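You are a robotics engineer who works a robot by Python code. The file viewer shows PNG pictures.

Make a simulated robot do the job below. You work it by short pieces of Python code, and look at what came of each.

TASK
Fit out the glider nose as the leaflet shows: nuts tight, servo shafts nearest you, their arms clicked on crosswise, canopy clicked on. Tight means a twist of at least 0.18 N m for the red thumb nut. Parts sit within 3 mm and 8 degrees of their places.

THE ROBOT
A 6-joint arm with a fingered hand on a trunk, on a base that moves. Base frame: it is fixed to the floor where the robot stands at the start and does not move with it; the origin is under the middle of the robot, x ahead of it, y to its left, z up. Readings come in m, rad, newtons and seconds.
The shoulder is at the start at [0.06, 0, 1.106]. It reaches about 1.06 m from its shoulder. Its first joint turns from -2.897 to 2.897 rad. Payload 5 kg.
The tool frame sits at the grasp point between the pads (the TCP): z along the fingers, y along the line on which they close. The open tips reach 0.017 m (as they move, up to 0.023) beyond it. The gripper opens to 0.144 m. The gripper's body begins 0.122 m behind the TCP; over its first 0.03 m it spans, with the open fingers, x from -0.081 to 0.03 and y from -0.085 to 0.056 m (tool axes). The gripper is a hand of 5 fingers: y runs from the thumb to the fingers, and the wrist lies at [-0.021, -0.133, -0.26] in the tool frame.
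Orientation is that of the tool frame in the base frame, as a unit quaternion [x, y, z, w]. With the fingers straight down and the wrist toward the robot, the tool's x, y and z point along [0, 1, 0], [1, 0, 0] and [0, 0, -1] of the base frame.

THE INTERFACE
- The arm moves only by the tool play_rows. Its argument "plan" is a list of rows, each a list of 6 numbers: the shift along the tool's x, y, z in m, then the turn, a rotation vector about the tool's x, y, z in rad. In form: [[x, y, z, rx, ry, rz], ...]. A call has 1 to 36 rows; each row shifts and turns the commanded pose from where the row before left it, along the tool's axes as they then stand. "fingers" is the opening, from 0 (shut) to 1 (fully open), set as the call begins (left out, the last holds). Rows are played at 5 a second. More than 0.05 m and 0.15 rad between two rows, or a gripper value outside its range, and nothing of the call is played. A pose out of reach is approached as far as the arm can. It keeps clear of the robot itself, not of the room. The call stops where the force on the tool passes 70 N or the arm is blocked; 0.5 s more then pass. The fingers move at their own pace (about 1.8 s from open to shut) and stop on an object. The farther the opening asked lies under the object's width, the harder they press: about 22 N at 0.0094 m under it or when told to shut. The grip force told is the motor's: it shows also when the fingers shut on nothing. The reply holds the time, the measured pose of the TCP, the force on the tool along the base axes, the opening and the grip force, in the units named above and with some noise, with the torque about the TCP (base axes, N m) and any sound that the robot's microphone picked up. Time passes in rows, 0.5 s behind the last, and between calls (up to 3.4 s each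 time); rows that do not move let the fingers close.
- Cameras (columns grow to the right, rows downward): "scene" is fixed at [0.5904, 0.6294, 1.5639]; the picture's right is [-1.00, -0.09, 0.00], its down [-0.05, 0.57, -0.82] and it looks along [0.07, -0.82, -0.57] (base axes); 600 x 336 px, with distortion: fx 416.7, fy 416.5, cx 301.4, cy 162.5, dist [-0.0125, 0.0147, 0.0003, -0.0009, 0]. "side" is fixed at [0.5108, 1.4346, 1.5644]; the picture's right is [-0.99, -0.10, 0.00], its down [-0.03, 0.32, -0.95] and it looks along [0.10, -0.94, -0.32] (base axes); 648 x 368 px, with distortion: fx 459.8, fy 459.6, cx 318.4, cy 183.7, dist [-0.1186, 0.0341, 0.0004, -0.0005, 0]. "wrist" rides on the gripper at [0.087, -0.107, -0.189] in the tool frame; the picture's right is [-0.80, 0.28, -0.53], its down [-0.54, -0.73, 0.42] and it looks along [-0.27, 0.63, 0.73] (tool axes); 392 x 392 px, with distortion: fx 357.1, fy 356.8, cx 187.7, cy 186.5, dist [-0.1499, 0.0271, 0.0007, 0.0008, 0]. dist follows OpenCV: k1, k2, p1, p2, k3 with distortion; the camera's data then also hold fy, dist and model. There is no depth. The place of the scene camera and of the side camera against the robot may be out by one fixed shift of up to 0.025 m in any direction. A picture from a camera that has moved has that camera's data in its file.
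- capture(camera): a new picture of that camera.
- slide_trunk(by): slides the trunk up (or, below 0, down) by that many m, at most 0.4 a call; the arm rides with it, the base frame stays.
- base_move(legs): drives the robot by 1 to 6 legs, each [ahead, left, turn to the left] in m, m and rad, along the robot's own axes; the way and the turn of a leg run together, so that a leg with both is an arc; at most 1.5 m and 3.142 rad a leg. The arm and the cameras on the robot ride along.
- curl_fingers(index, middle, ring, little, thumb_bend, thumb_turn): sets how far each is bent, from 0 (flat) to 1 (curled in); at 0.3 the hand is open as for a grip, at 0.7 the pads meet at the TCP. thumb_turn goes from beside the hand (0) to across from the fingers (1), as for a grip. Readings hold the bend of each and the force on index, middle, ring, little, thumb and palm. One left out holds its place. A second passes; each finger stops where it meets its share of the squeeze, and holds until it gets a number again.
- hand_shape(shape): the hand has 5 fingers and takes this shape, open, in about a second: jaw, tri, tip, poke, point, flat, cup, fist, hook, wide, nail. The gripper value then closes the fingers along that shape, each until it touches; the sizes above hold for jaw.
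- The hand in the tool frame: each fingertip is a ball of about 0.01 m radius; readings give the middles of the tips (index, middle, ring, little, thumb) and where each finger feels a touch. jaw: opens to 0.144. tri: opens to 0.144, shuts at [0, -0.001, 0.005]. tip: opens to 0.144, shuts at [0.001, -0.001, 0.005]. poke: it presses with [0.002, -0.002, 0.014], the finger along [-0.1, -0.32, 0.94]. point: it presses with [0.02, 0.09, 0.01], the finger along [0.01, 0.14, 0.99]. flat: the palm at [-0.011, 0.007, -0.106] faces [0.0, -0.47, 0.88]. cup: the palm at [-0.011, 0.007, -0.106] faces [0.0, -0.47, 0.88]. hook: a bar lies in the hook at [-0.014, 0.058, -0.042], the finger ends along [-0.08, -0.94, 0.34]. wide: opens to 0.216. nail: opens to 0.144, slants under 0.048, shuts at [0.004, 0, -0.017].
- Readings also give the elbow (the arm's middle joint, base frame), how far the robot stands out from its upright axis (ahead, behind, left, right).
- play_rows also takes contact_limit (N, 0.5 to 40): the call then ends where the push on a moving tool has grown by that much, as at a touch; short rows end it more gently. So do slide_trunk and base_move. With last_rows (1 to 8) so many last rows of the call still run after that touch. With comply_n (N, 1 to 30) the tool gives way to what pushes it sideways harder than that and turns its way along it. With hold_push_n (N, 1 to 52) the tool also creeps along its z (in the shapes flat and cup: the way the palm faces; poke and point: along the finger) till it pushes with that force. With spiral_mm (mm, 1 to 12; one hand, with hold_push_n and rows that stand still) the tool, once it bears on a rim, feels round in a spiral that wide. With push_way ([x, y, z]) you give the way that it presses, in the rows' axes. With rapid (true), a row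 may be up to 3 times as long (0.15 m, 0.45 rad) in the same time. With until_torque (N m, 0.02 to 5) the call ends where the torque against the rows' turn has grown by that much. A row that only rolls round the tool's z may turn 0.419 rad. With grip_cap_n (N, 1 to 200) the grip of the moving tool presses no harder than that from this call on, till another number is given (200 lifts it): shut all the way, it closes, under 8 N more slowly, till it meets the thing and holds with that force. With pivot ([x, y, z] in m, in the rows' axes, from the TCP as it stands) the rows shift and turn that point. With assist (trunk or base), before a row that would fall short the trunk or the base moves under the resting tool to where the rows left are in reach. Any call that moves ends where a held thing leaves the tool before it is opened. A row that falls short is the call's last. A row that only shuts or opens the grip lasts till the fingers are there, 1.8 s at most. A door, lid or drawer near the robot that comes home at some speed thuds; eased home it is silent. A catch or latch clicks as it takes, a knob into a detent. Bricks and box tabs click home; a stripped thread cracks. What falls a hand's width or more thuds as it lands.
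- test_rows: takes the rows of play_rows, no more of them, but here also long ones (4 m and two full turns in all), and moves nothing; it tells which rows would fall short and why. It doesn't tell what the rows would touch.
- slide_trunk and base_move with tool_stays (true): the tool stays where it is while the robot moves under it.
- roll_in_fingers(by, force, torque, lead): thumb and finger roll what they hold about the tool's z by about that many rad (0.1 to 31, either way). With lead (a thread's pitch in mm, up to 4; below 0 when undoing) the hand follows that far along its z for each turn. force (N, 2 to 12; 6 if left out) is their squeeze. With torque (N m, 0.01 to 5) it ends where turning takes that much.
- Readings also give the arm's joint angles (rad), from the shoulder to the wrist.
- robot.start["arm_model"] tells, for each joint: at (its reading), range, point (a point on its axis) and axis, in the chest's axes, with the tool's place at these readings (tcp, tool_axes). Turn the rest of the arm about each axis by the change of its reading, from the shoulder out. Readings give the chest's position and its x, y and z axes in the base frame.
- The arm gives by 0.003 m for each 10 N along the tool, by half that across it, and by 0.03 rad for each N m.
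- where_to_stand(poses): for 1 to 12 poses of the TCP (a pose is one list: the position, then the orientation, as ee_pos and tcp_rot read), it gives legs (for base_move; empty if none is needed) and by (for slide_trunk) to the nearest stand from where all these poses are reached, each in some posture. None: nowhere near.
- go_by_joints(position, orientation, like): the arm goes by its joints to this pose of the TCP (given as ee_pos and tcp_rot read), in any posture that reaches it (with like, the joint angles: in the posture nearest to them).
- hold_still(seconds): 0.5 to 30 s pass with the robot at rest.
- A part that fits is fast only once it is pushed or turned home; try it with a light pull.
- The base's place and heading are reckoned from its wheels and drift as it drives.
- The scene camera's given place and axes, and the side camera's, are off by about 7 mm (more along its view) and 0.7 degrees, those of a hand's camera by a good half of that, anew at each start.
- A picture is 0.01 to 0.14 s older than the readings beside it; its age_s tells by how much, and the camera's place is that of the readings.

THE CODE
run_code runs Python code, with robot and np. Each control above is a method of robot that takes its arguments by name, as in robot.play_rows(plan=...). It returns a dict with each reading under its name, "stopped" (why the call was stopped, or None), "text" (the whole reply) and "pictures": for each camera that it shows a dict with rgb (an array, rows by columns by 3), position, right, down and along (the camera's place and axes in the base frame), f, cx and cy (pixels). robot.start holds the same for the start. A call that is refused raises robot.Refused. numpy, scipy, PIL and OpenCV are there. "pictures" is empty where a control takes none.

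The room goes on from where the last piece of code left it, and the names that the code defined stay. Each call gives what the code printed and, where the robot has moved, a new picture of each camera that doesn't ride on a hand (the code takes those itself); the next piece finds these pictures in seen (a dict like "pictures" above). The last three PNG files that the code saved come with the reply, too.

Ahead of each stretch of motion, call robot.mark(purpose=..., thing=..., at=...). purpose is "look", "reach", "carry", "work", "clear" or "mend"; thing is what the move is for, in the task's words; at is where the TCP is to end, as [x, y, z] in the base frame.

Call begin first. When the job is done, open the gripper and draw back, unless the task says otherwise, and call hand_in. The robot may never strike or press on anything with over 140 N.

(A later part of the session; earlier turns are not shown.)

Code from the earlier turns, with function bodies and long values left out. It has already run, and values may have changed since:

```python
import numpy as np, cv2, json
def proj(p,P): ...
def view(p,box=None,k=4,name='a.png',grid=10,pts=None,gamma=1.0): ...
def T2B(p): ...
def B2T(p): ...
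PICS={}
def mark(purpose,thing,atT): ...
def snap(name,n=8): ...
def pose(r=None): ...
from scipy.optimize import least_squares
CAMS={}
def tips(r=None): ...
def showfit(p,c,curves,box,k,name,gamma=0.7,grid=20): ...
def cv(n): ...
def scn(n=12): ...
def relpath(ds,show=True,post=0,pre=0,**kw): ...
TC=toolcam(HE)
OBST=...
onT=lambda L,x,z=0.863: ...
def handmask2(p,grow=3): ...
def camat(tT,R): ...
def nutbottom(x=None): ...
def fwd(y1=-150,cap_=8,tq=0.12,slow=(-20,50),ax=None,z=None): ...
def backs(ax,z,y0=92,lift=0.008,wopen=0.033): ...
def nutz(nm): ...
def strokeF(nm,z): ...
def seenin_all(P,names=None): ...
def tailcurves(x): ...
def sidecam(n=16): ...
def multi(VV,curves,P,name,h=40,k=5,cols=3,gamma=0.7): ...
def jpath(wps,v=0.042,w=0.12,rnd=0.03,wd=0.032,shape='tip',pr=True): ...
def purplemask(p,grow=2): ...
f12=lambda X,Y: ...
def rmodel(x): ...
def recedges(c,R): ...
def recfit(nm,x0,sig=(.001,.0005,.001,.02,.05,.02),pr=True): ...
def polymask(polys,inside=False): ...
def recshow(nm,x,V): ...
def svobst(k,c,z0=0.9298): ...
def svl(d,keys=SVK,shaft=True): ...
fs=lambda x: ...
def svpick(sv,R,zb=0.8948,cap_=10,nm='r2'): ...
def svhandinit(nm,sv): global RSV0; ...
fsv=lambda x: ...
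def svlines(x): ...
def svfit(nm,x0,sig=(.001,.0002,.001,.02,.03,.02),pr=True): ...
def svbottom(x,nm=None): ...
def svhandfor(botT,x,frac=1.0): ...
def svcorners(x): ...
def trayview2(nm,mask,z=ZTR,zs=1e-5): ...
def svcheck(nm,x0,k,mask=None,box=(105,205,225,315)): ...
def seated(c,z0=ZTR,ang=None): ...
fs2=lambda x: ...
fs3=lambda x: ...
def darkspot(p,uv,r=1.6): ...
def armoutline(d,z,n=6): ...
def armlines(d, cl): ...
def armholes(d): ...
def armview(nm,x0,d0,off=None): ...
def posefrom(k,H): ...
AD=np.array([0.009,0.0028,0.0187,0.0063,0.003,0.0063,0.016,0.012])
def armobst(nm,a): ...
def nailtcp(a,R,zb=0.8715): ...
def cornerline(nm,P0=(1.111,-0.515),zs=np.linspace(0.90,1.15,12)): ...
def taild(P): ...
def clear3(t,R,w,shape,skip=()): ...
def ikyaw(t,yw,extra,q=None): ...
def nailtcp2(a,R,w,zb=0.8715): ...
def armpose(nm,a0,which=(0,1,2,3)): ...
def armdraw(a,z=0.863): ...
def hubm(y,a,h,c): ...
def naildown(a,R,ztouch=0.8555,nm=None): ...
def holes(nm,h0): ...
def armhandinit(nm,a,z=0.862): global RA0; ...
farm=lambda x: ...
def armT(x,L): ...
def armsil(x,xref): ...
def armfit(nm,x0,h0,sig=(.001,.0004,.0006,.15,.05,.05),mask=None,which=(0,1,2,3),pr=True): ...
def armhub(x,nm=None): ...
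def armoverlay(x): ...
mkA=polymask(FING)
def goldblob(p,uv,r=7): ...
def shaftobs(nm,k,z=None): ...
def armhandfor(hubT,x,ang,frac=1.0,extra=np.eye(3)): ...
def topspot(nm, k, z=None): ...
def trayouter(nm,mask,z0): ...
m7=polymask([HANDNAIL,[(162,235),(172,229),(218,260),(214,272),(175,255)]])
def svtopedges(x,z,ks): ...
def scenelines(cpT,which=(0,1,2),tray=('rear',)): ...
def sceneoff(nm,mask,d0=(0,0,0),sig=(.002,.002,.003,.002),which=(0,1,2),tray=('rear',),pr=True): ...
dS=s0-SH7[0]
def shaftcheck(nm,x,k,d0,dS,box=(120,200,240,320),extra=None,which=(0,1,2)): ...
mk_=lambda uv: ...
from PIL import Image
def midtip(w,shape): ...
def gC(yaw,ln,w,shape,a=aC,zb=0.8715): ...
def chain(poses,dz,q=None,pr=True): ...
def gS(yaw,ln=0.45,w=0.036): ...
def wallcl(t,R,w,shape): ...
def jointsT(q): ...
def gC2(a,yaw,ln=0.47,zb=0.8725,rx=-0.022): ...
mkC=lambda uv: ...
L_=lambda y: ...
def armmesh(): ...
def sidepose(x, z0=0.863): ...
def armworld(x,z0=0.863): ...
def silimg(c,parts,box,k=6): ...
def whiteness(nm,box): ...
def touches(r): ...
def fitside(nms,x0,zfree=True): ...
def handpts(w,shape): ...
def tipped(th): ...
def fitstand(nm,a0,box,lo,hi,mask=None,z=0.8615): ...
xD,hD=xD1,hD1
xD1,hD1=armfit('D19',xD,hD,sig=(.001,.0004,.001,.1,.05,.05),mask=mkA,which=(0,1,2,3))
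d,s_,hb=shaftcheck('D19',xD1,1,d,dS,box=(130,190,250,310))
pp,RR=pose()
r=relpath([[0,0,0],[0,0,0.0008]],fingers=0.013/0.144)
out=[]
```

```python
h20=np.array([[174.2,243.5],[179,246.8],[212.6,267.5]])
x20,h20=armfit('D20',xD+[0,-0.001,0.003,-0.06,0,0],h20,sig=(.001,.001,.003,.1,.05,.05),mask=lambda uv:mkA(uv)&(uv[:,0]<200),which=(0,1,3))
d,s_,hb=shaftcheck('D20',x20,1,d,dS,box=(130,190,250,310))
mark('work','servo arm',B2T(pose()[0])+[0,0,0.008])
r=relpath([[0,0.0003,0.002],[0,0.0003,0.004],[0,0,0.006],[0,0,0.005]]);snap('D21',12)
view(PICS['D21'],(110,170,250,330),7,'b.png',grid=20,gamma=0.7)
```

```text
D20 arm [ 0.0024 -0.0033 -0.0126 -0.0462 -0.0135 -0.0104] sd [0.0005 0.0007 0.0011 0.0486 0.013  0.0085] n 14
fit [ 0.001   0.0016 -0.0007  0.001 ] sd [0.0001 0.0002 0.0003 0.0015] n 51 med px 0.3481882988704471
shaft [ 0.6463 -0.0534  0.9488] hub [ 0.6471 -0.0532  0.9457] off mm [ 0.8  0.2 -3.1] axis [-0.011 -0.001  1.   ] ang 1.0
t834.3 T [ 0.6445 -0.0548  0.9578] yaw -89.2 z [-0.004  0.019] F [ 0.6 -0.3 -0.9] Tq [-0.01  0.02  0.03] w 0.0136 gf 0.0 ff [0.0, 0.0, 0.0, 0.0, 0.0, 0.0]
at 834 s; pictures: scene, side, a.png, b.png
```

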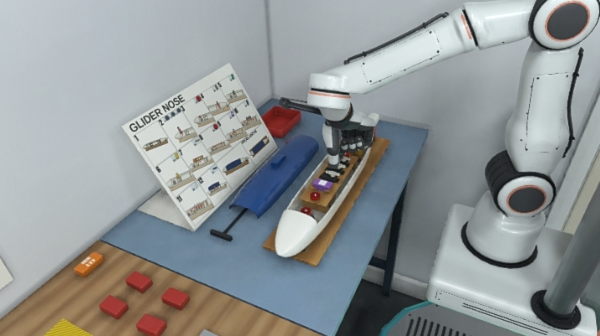

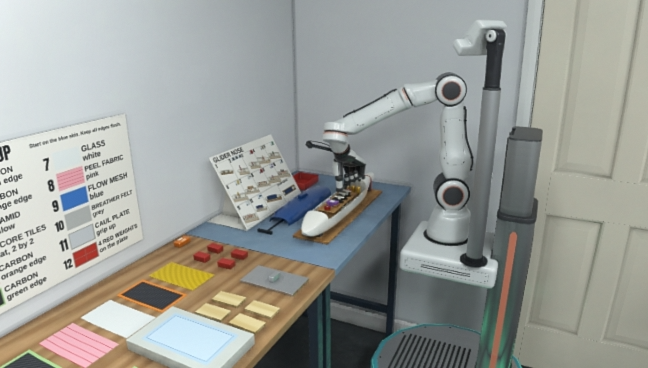

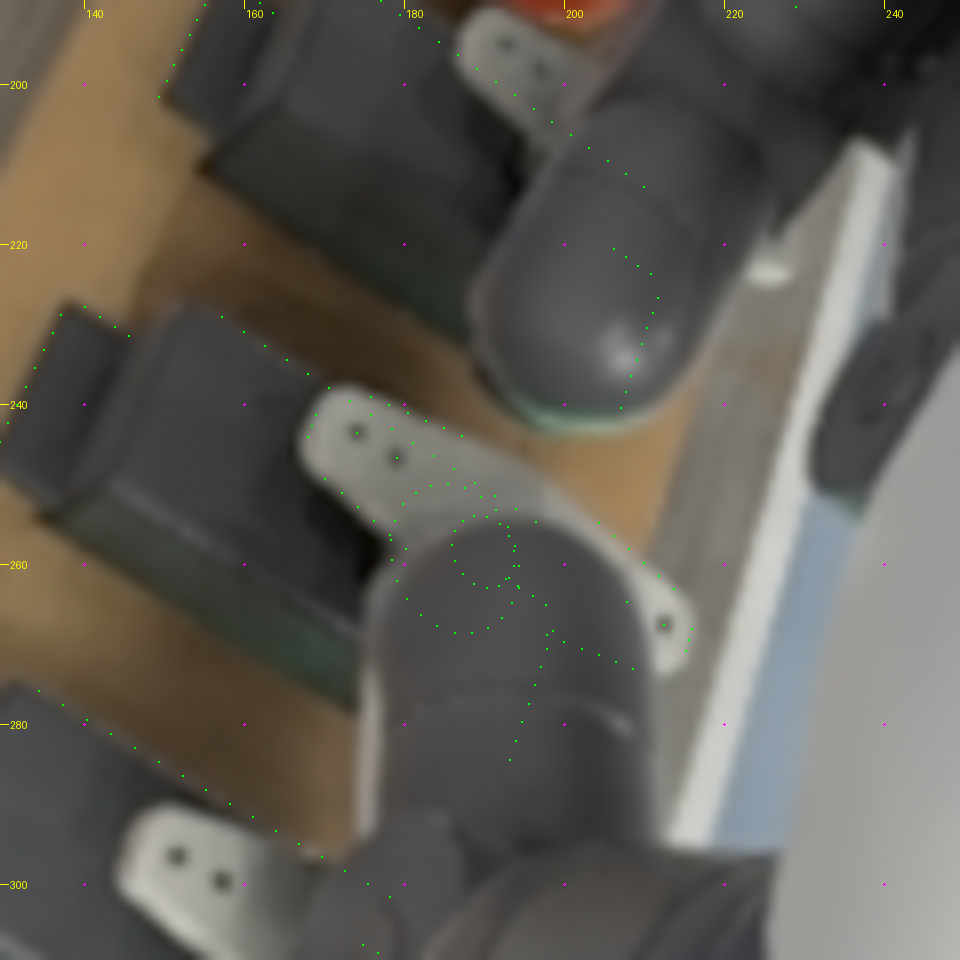

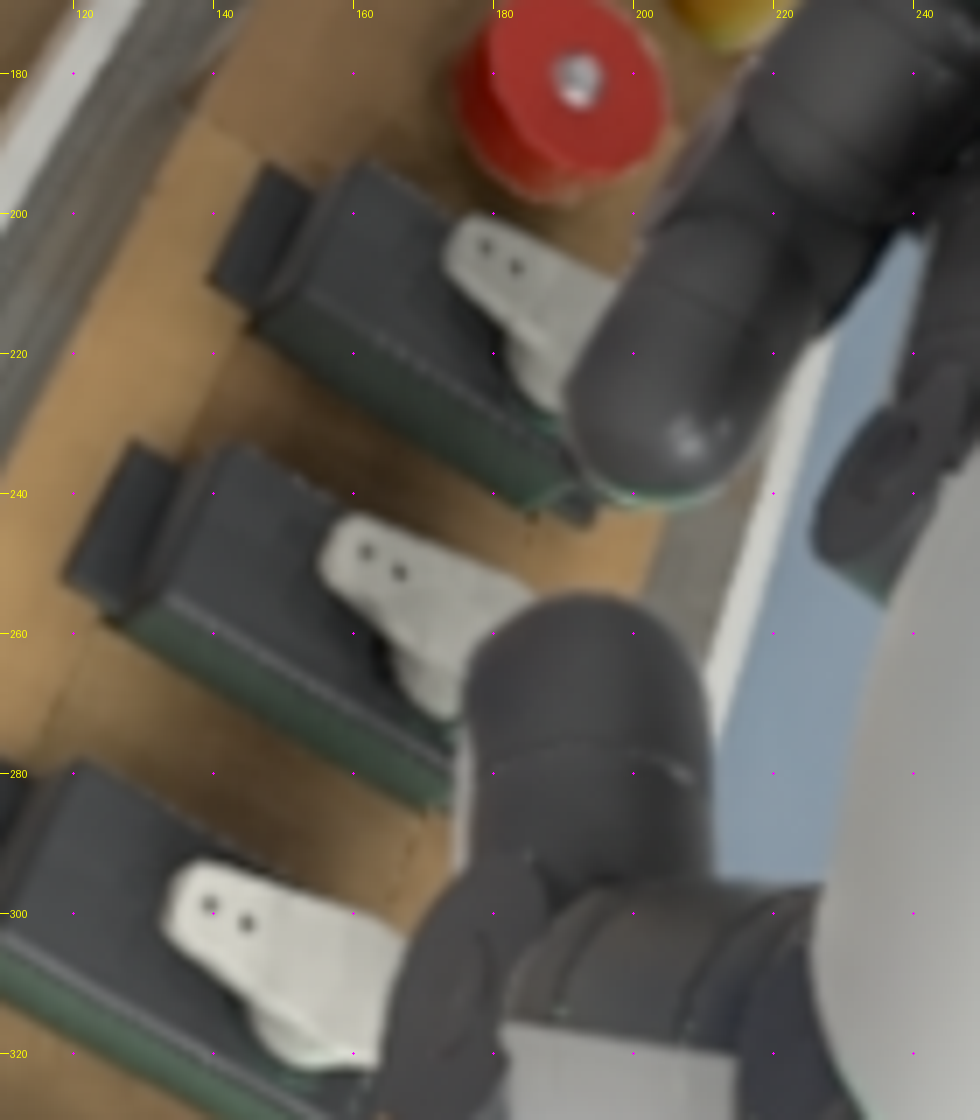

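```python
mark('work','servo arm',[0.6437,-0.0538,0.946])
r=relpath([[-0.0004,0.0005,-0.001],[-0.0004,0.0005,-0.002],[0,0,-0.002]],fingers=0,grip_cap_n=5);tips()
r=relpath([[0,0,-0.001]]*10,contact_limit=5);tips();snap('D22',12)
view(PICS['D22'],(110,170,250,330),7,'b.png',grid=20,gamma=0.7)
```

```text
t835.4 T [ 0.6447 -0.0533  0.9523] yaw -89.2 z [-0.004  0.019] F [-0.2 -0.1  0.4] Tq [-0.03  0.01 -0.02] w 0.0 gf 5.6 ff [0.0, 0.0, 0.0, 0.0, 0.1, 0.1] 
tips [0.0052, 0.0069, -0.0165] [0.003, -0.0101, -0.0182] mid [-0.0123, -0.006, -0.0698]
t837.7 T [ 0.6435 -0.0547  0.9448] yaw -89.2 z [-0.003  0.019] F [ 0.4 -1.1  1.2] Tq [ 0.   -0.01  0.02] w 0.0 gf 5.7 ff [0.1, 0.0, 0.0, 0.0, 0.1, 0.1] 
tips [0.0052, 0.0069, -0.0165] [0.003, -0.0101, -0.0182] mid [-0.0117, -0.004, -0.0815]
at 838 s; pictures: scene, side, b.png
```

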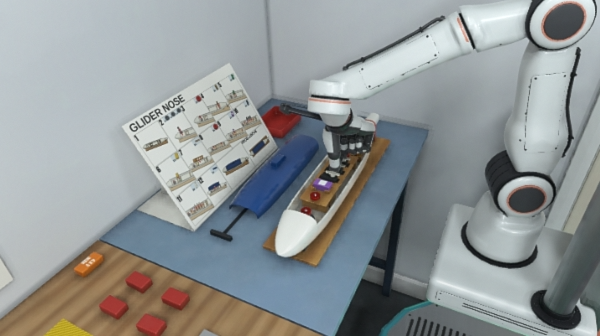

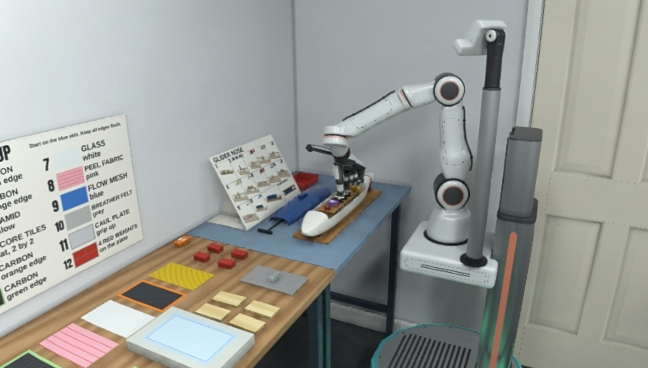

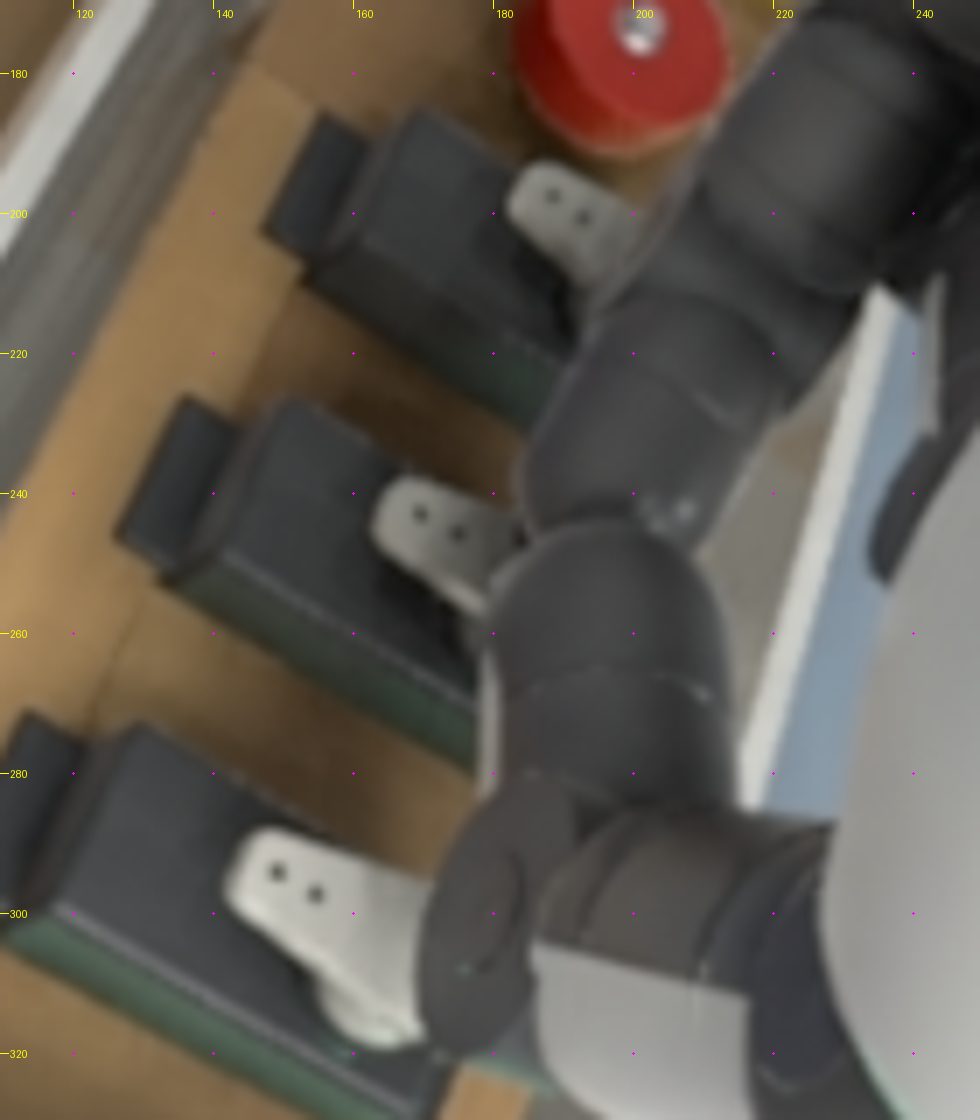

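```python
print(r['text'])
def armworldfit(nm,h,which,a0,z0,sig=(.002,.002,.05,.002)):
    c=cv(nm);h=holes(nm,h)
    s=least_squares(lambda x:np.r_[(proj(c,onT(armholes(AD),x[:3],x[3]))[list(which)]-h).ravel()/0.12,(x-np.r_[a0,z0])/sig],np.r_[a0,z0],x_scale=sig);return s.x,np.sqrt(np.diag(np.linalg.inv(s.jac.T@s.jac))),h
for nm,hs in (('D21',[[179,204.8],[183.3,207.6],[162,248.5],[166.8,251.3],[139.5,298.8],[145,301.5]]),('D22',[[188.6,197.5],[193,200.5],[169.7,243],[175,245.7],[149.2,294.1],[154.8,297.2]])):
    d_,m_,S_=sceneoff(nm,m7,d[:3],(.002,.002,.0003,.002),pr=False)
    for k in range(3):
        s=S_[k]+dS+[0,0,0];x_,sd,h_=armworldfit(nm,np.array(hs[2*k:2*k+2]),(0,1) if proj(cv(nm),onT(armholes(AD),[s[0],s[1],0],0.944))[0,0]<proj(cv(nm),onT(armholes(AD),[s[0],s[1],0],0.944))[3,0] else (3,2),[s[0],s[1],0],s[2]-0.0045,sig=(.0003,.0003,.2,.003))
        print(nm,k,'off mm',((np.r_[x_[:2],x_[3]]-s)*1000).round(1),'ang %.1f +- %.1f'%(np.degrees(x_[2]),np.degrees(sd[2])),'sd z',round(sd[3]*1000,1))
```

```text
t: 837.7
ee_pos: [0.5832, -0.277, 0.9446]
tcp_rot: [0.985, -0.171, 0.0, -0.009]
ft_force: [0.0, -1.2, 1.2]
ft_torque: [0.0, -0.01, 0.02]
grip_width: 0.0
gripper_force: 5.7
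shape: nail
bend: [0.75, 1.0, 1.0, 1.0, 0.57, 1.0]
finger forces: [0.1, 0.0, 0.0, 0.0, 0.1, 0.1]
fingertips: [[0.0052, 0.0069, -0.0165], [-0.0117, -0.004, -0.0815], [-0.0356, -0.0074, -0.0906], [-0.0515, -0.0082, -0.0981], [0.003, -0.0101, -0.0182]]
joint angles: [-0.309, -0.009, 0.0, 2.108, -1.077, 1.553, 1.655]
elbow: [0.2337, -0.1297, 1.3822]
joints allow a turn about the tool's z of: [2.269, -1.222]
trunk travel left (down, up): [-0.436, 0.154]
robot x, y, heading: [0.142, -0.1086, -0.359]
stands out: [0.577, 0.319, 0.319, 0.319]
chest position: [0.1415, -0.1065, 1.0268]
chest axes: [[0.936, -0.352, -0.0005], [0.352, 0.936, -0.0005], [0.0007, 0.0003, 1.0]]
D21 0 off mm [ 0.3 -0.2 -3.9] ang -1.4 +- 1.7 sd z 0.6
D21 1 off mm [ 0.  -0.1 -4.2] ang 0.2 +- 1.4 sd z 0.6
D21 2 off mm [-0.3  0.3 -4.3] ang 4.6 +- 1.1 sd z 0.7
D22 0 off mm [ 0.2 -0.1 -4.1] ang -2.5 +- 1.8 sd z 0.6
D22 1 off mm [ 0.6 -0.3 -5.2] ang 2.7 +- 1.4 sd z 0.6
D22 2 off mm [-0.4  0.4 -4.6] ang 2.6 +- 1.1 sd z 0.6
at 838 s; pictures: none, as the robot has not moved
```

```python
r=relpath([[0.0002,0.0002,-0.001]]+[[0,0,-0.001]]*4,contact_limit=5);tips();snap('D23',12)
view(PICS['D23'],(110,170,250,330),7,'b.png',grid=20,gamma=0.7)
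```

```text
t839.1 T [ 0.6438 -0.0537  0.945 ] yaw -89.2 z [-0.003  0.019] F [-1.  -0.9  1.8] Tq [ 0.02 -0.    0.  ] w 0.0 gf 5.0 ff [0.1, 0.1, 0.0, 0.0, 0.0, 0.1] STOP:stopped in row 4: the force on the tool changed by as much as was asked; the commanded pose now lies on the row's line, as far along as the tool got
    ['heard: snap', "stopped in row 4: the force on the tool changed by as much as was asked; the commanded pose now lies on the row's line, as far along as the tool got"]
tips [0.0052, 0.0069, -0.0165] [0.003, -0.0101, -0.0182] mid [-0.0117, -0.004, -0.0815]
at 839 s; pictures: scene, side, b.png
```

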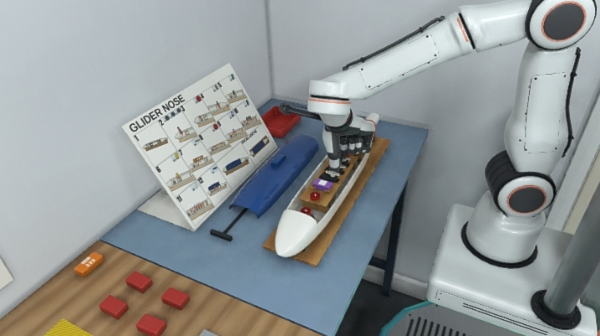

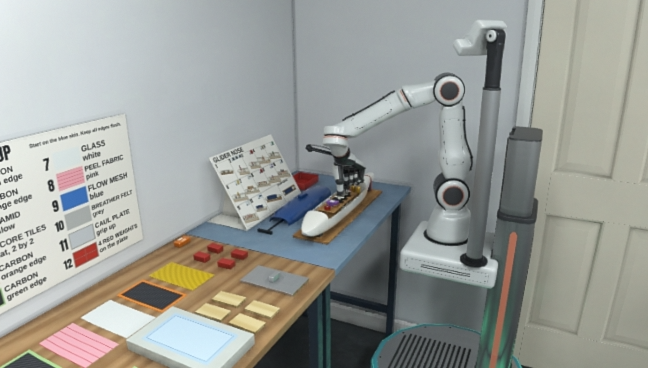

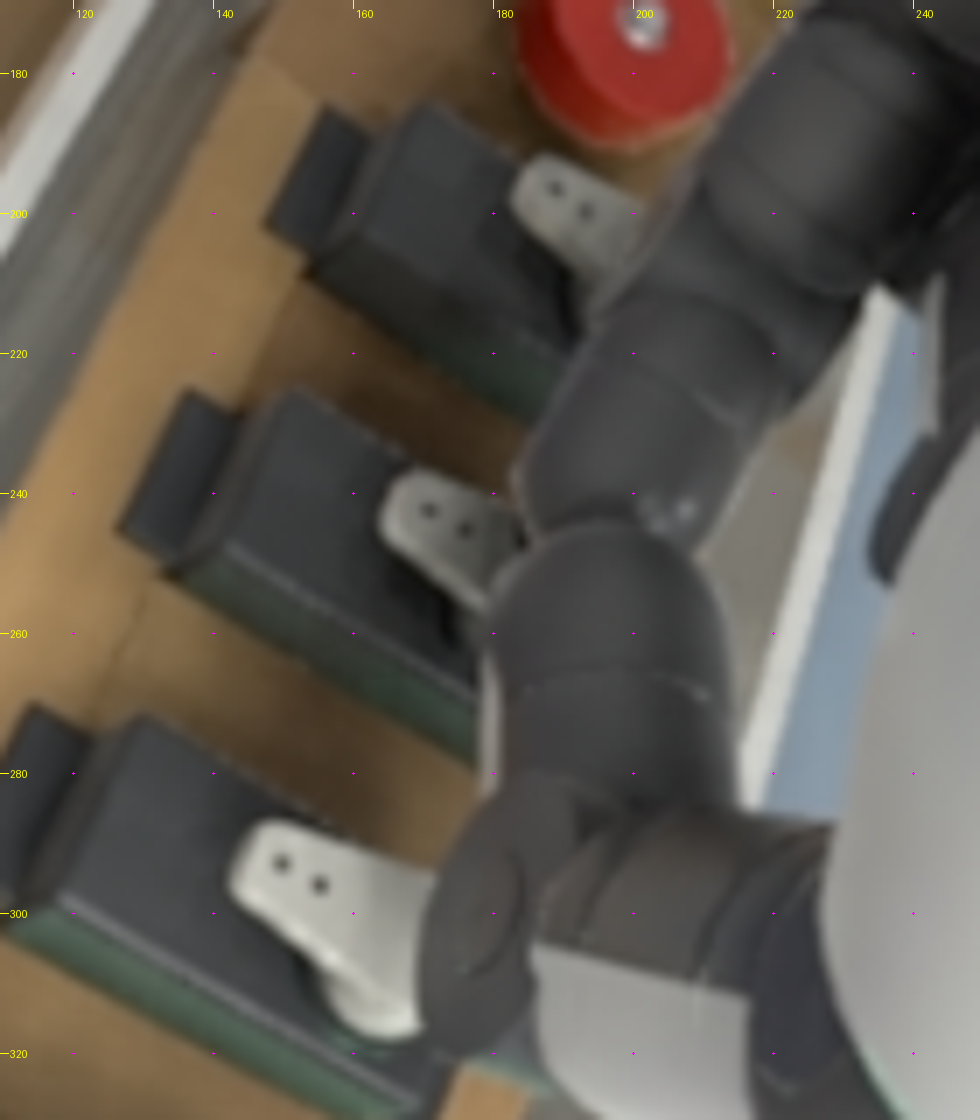

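```python
OBST['A1']=(np.array([0.6459,-0.0552,0.945]),np.array([0.019,0.0063,0.0078]),0)
L=seenin_all([0.84,-0.055,0.91]);print(L)
print([k for k in PICS if k[0] in 'li'])
S=scn(24);view(S,(200,125,330,245),9,'a.png',grid=10,gamma=0.8)
```

```text
[('w1', 297, 252, 0.64), ('l1', 173, 340, 0.36), ('l2', 20, 253, 0.31), ('g1', 34, 84, 0.36), ('g2', 210, 170, 0.43), ('g3', 271, 221, 0.45), ('g4', 323, 269, 0.44), ('g5', 349, 259, 0.41), ('g6', 366, 255, 0.39), ('g7', 318, 271, 0.44), ('m3', 349, 261, 0.41), ('m4', 365, 254, 0.39), ('m5', 318, 270, 0.44), ('s3', 351, 259, 0.4), ('s4', 361, 257, 0.4), ('s5', 366, 254, 0.39), ('s6', 318, 269, 0.44), ('n3', 341, 265, 0.42), ('n4', 351, 260, 0.41), ('n5', 352, 260, 0.41), ('n6', 114, 27, 0.36), ('n7', 348, 321, 0.39), ('n8', 360, 277, 0.39), ('n9', 361, 275, 0.39), ('k0', 286, 131, 0.44), ('k1', 284, 131, 0.44), ('k2', 285, 132, 0.44), ('k3', 282, 128, 0.43), ('k4', 285, 130, 0.44), ('k5', 286, 132, 0.44), ('k6', 286, 128, 0.43), ('k7', 285, 131, 0.44), ('k8', 285, 130, 0.43), ('k9', 284, 130, 0.44), ('k10', 285, 131, 0.44), ('k11', 285, 130, 0.44), ('k12', 286, 129, 0.43), ('k13', 287, 129, 0.43), ('k14', 285, 129, 0.43), ('k15', 286, 127, 0.43), ('k16', 288, 128, 0.43), ('k17', 285, 129, 0.43), ('k18', 287, 129, 0.43), ('k19', 287, 130, 0.43), ('k20', 286, 128, 0.43), ('t0', 373, 321, 0.37), ('t1', 320, 175, 0.43), ('t2', 288, 192, 0.47), ('b3', 101, 71, 0.34), ('b4', 100, 69, 0.34), ('b5', 103, 68, 0.34), ('b6', 109, 60, 0.33), ('b7', 91, 92, 0.37), ('c3x', 70, 40, 0.44), ('c3', 176, 91, 0.42), ('c4', 178, 90, 0.42), ('c5', 185, 84, 0.42), ('c6', 157, 112, 0.44), ('e1', 363, 274, 0.53), ('e2', 381, 274, 0.51), ('e3', 375, 274, 0.51), ('e4', 253, 170, 0.42), ('e5', 265, 167, 0.41), ('e6', 265, 166, 0.41), ('e7', 267, 165, 0.41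), ('e8', 268, 165, 0.41), ('e9', 245, 176, 0.43), ('f4', 287, 161, 0.39), ('f5', 293, 157, 0.39), ('f6', 294, 156, 0.39), ('f7', 277, 175, 0.41), ('h5', 331, 288, 0.35), ('h6', 331, 288, 0.35), ('h7', 372, 286, 0.32), ('h8', 374, 284, 0.32), ('h9', 338, 298, 0.35), ('h10', 341, 297, 0.34), ('h11', 346, 296, 0.34), ('h12', 314, 305, 0.37), ('i3', 152, 86, 0.38), ('i4', 152, 86, 0.38), ('i5', 318, 179, 0.34), ('i6', 325, 175, 0.34), ('i7', 253, 284, 0.42), ('i8', 260, 284, 0.42), ('i9', 329, 296, 0.36), ('j2o', 326, 295, 0.36), ('j3o', 325, 295, 0.36), ('j4o', 328, 296, 0.36), ('j5o', 327, 297, 0.36), ('j6o', 329, 295, 0.36), ('j7o', 327, 297, 0.36), ('o8', 64, 112, 0.35), ('o9', 50, 102, 0.35), ('o10', 50, 94, 0.34), ('o11', 179, 102, 0.42), ('o12', 178, 102, 0.42), ('p10', 316, 233, 0.41), ('p11', 311, 205, 0.41), ('p12', 187, 85, 0.4), ('p13', 316, 229, 0.41), ('p14', 336, 271, 0.39), ('p15', 309, 202, 0.41), ('q0', 299, 204, 0.43), ('u4', 299, 360, 0.34), ('u5', 310, 360, 0.33), ('u6', 316, 359, 0.33), ('u7', 301, 361, 0.34), ('v4', 300, 326, 0.37), ('v5', 303, 329, 0.36), ('v6', 305, 328, 0.36), ('v7', 310, 327, 0.35), ('v8', 300, 327, 0.36), ('x0', 267, 245, 0.42), ('D15', 33, 225, 0.25)]
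['l1', 'l2', 'i1', 'i2', 'i3', 'i4', 'i5', 'i6', 'i7', 'i8', 'i9']
at 839 s; pictures: a.png
```

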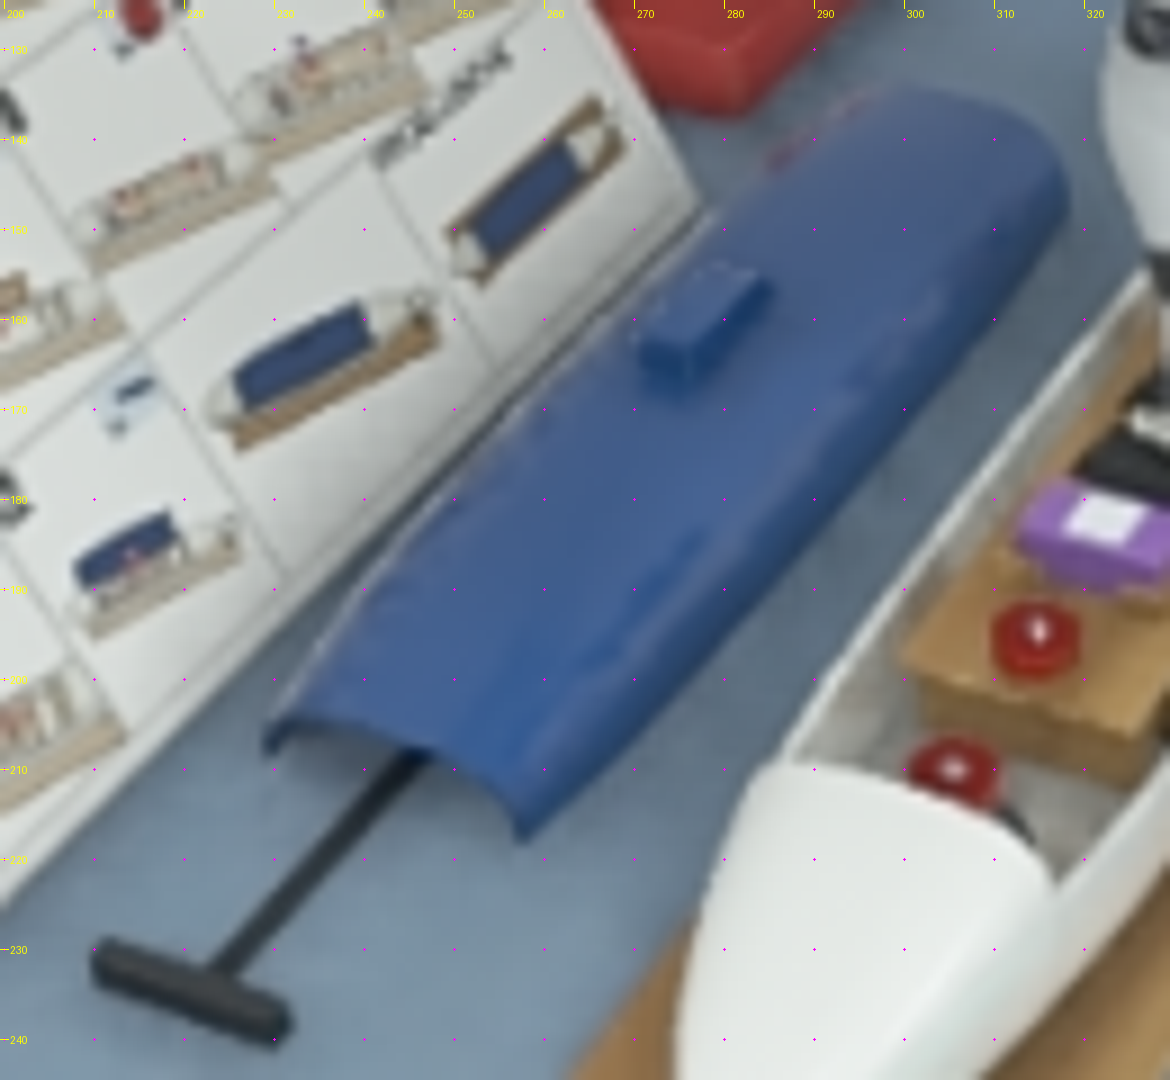

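```python
def sheet(names,fn,k=2,gamma=0.75,cols=3):
    ims=[]
    for n in names:
        im=(np.clip(PICS[n]['rgbf']/255,0,1)**gamma*255).astype(np.uint8);im=cv2.resize(im,None,fx=k,fy=k,interpolation=cv2.INTER_CUBIC);cv2.putText(im,n,(5,25),0,0.9,(255,255,0),2);ims.append(im)
    while len(ims)%cols: ims.append(ims[0]*0)
    Image.fromarray(np.vstack([np.hstack(ims[i:i+cols]) for i in range(0,len(ims),cols)])).save(fn)
sheet(['l1','l2','i3','o12','c3','b7'],'a.png',k=1.6)
sheet(['D15','g2','e4','x0','o8','i5'],'b.png',k=1.6)
```

```text
at 839 s; pictures: a.png, b.png
```

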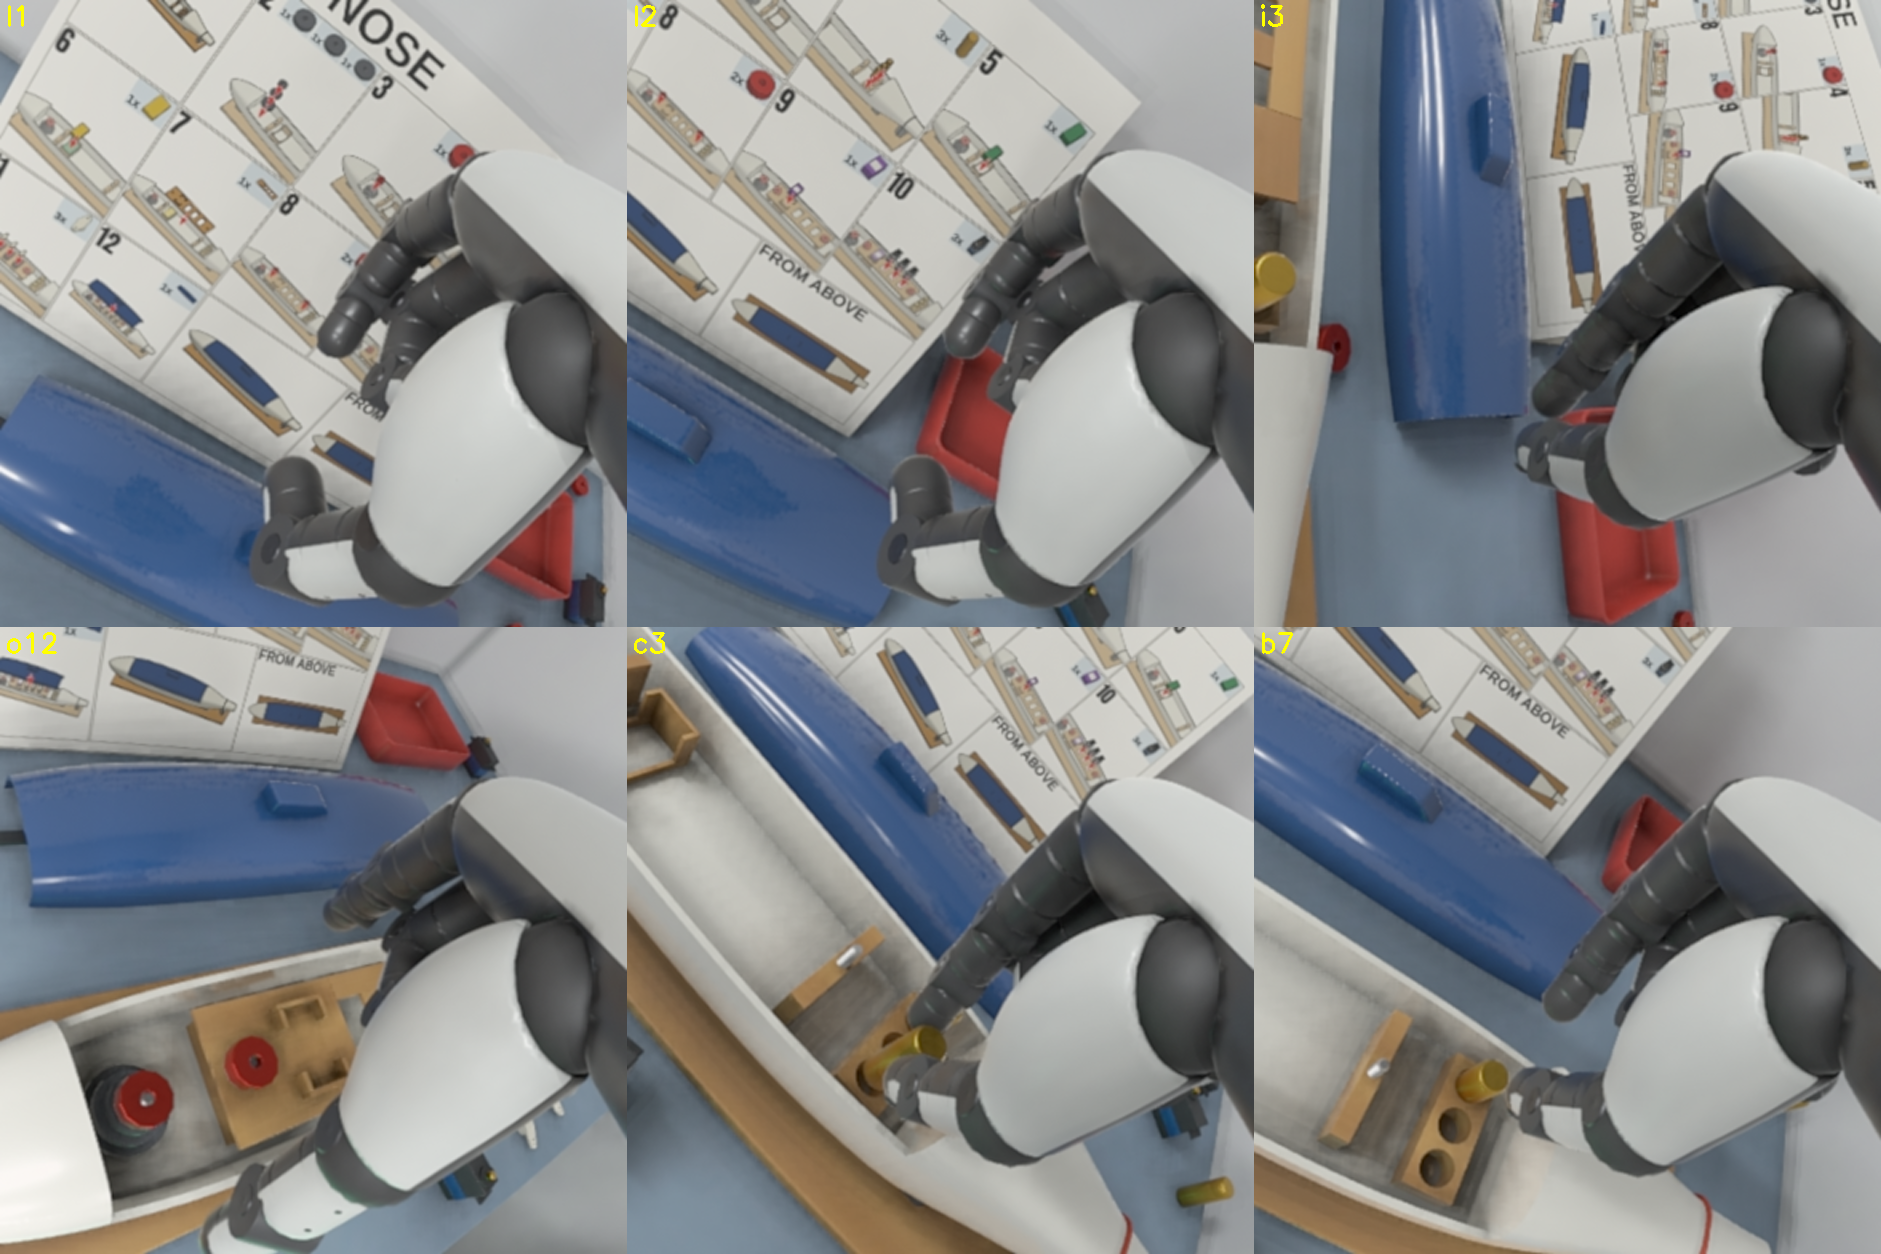

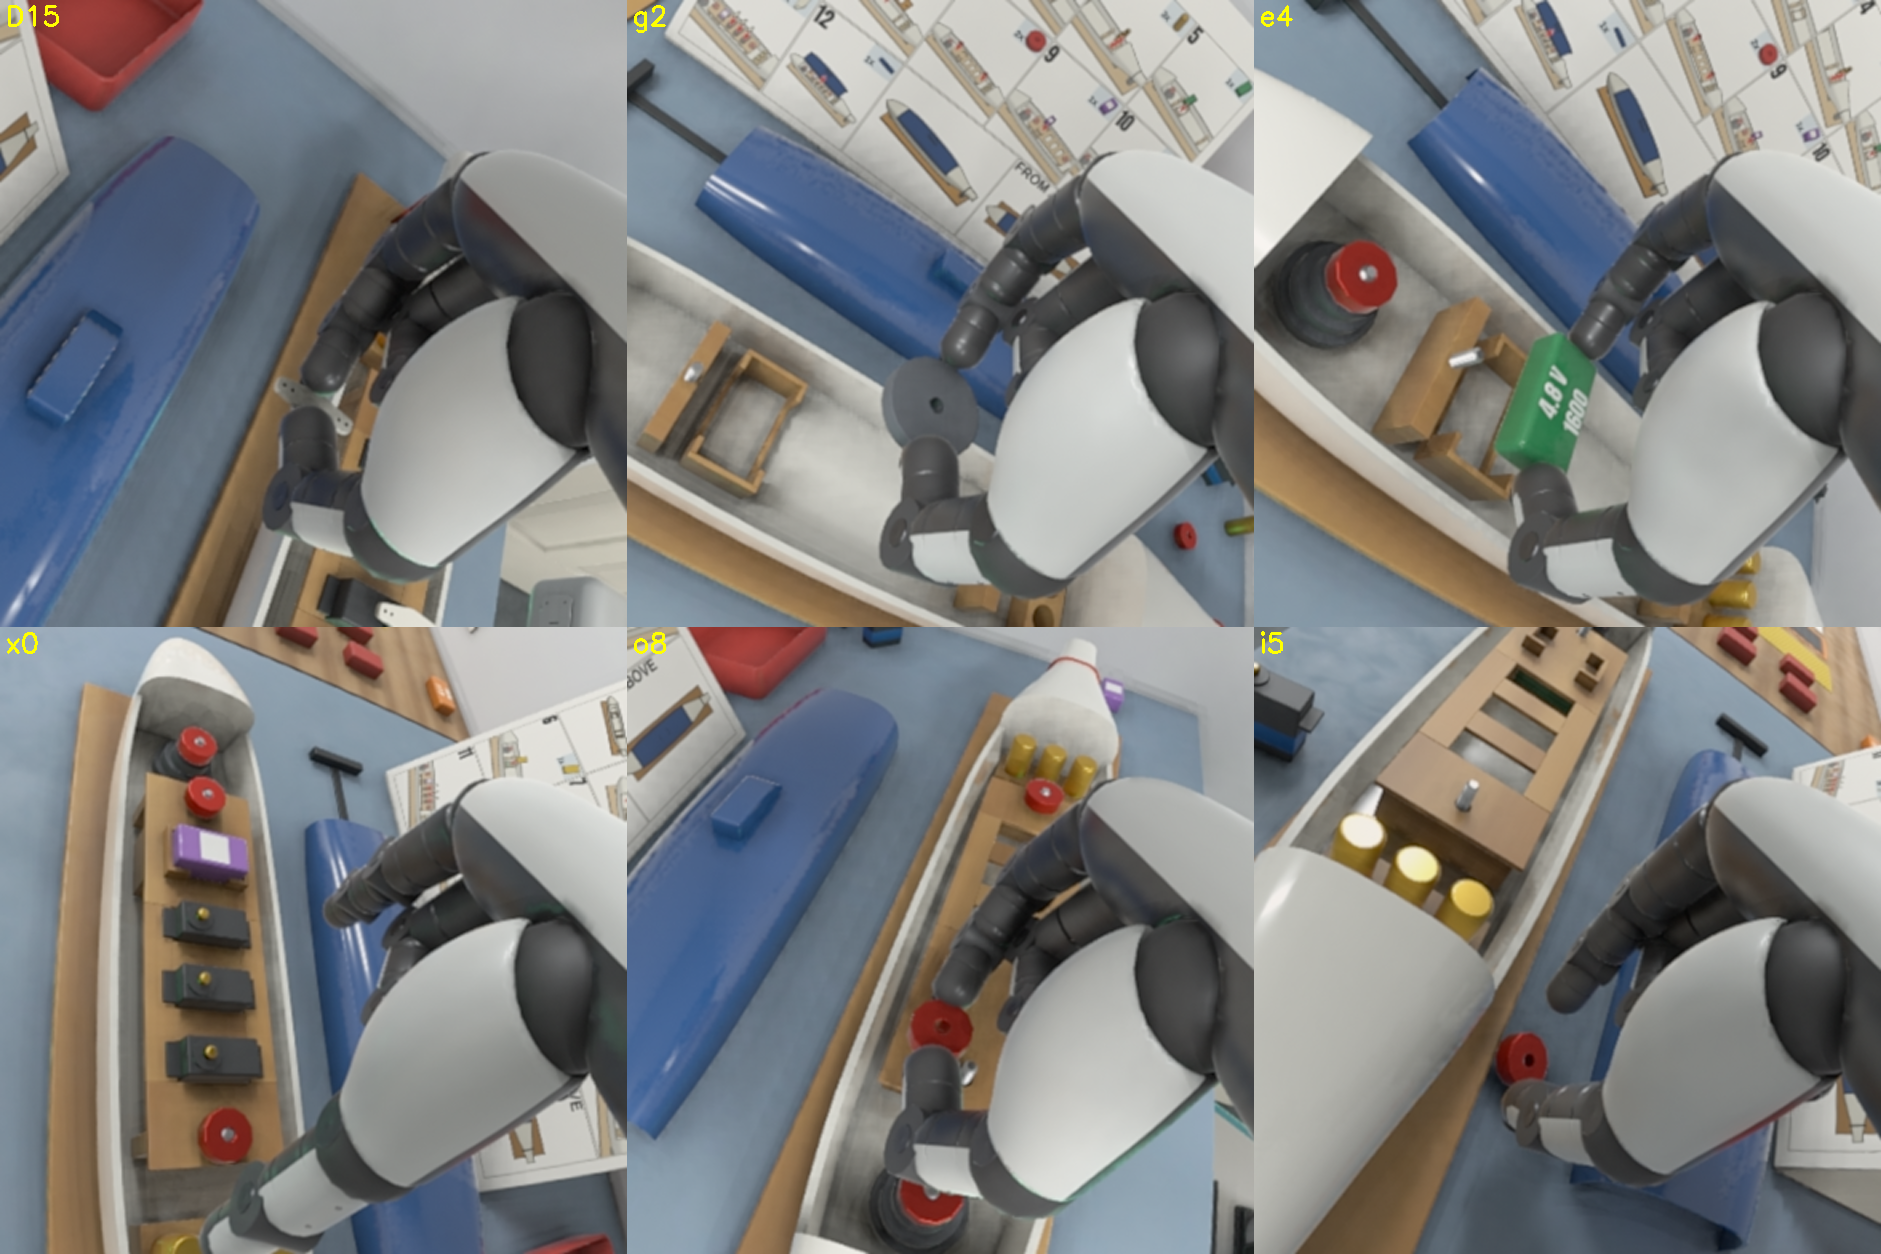

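```python
def zsheet(items,fn,size=110,k=5,gamma=0.7,cols=3,curves=None):
    ims=[]
    for it in items:
        n,P=it;c=cv(n) if n in PICS else CAMS[n];p=PICS[n] if n in PICS else S
        q=proj(c,T2B(P))[0];x0=int(np.clip(q[0]-size/2,0,p['rgb'].shape[1]-size));y0=int(np.clip(q[1]-size/2,0,p['rgb'].shape[0]-size))
        showfit(p,c,curves or [],(x0,y0,x0+size,y0+size),k,'t.png',gamma=gamma,grid=20);im=np.array(Image.open('t.png').convert('RGB'));cv2.putText(im,n,(30,50),0,0.9,(255,255,0),2);ims.append(im)
    while len(ims)%cols: ims.append(ims[0]*0)
    Image.fromarray(np.vstack([np.hstack(ims[i:i+cols]) for i in range(0,len(ims),cols)])).save(fn)
F=[0.835,0.135,0.875];Rr=[0.835,-0.24,0.875]
print([a[0] for a in seenin_all(F)]);print([a[0] for a in seenin_all(Rr)])
zsheet([(n,F) for n in ('o12','g2','e4','x0','l1','S')],'a.png')
zsheet([(n,Rr) for n in ('i3','D15','o8','i5','D1','D0')],'b.png',size=140,k=4)
import os;os.remove('t.png')
```

```text
['w0', 'w1', 'g2', 'g3', 'g4', 'g5', 'g6', 'g7', 'm1', 'm2', 'm3', 'm4', 'm5', 's3', 's4', 's5', 's6', 'n3', 'n4', 'n5', 'n7', 'n8', 'n9', 'k0', 'k1', 'k2', 'k3', 'k4', 'k5', 'k6', 'k7', 'k8', 'k9', 'k10', 'k11', 'k12', 'k13', 'k14', 'k15', 'k16', 'k17', 'k18', 'k19', 'k20', 't0', 't1', 't2', 'b1', 'b2', 'c6', 'e1', 'e2', 'e3', 'e4', 'e5', 'e6', 'e7', 'e8', 'e9', 'f1', 'f2', 'f3', 'f4', 'f5', 'f6', 'f7', 'h1', 'h2', 'h3', 'h4', 'h5', 'h6', 'h7', 'h8', 'h9', 'h10', 'h11', 'h12', 'i5', 'i6', 'i7', 'i8', 'i9', 'j2o', 'j3o', 'j4o', 'j5o', 'j6o', 'j7o', 'p1', 'p2', 'p3', 'p4', 'p5', 'p6', 'p8', 'p10', 'p11', 'p13', 'p14', 'p15', 'q0', 'q5', 'q6', 'q7', 'q8', 'q9', 'q10', 'r0', 'r1', 'r3', 'r4', 'r5', 'r6', 'r7', 'u4', 'u5', 'u6', 'u7', 'v4', 'v5', 'v6', 'v7', 'v8', 'x0']
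['w1', 'l2', 'a1', 'a1b', 'a2', 'a3', 'a4', 'a5', 'a6', 'a7', 'a8', 'a9', 'a10', 'a11', 'a12', 'g1', 'g2', 'g3', 'g4', 'g7', 'm5', 's1', 's2', 's6', 'n0', 'n6', 'k0', 'k1', 'k2', 'k3', 'k4', 'k5', 'k6', 'k7', 'k8', 'k9', 'k10', 'k11', 'k12', 'k13', 'k14', 'k15', 'k16', 'k17', 'k18', 'k19', 'k20', 't1', 't2', 'b3', 'b4', 'b5', 'b6', 'b7', 'c1', 'c2', 'c3x', 'c3', 'c4', 'c5', 'c6', 'd3', 'd4', 'd5', 'd6', 'e1', 'e4', 'e5', 'e6', 'e7', 'e8', 'e9', 'f4', 'f5', 'f6', 'f7', 'i1', 'i2', 'i3', 'i4', 'i5', 'i6', 'j8o', 'j8', 'o8', 'o9', 'o10', 'o11', 'o12', 'p10', 'p11', 'p12', 'p13', 'p15', 'q0', 'x8', 'x9', 'x10', 'x11', 'x12', 'B5', 'B6', 'B7', 'B8', 'B9', 'D0', 'D1', 'D2', 'D3', 'D4', 'D5', 'D6', 'D7', 'D8', 'D9', 'D10', 'D11', 'D12', 'D13', 'D14', 'D15', 'D16', 'D17', 'D18', 'D19', 'D19b', 'D20', 'D21', 'D22', 'D23']
at 839 s; pictures: a.png, b.png
```

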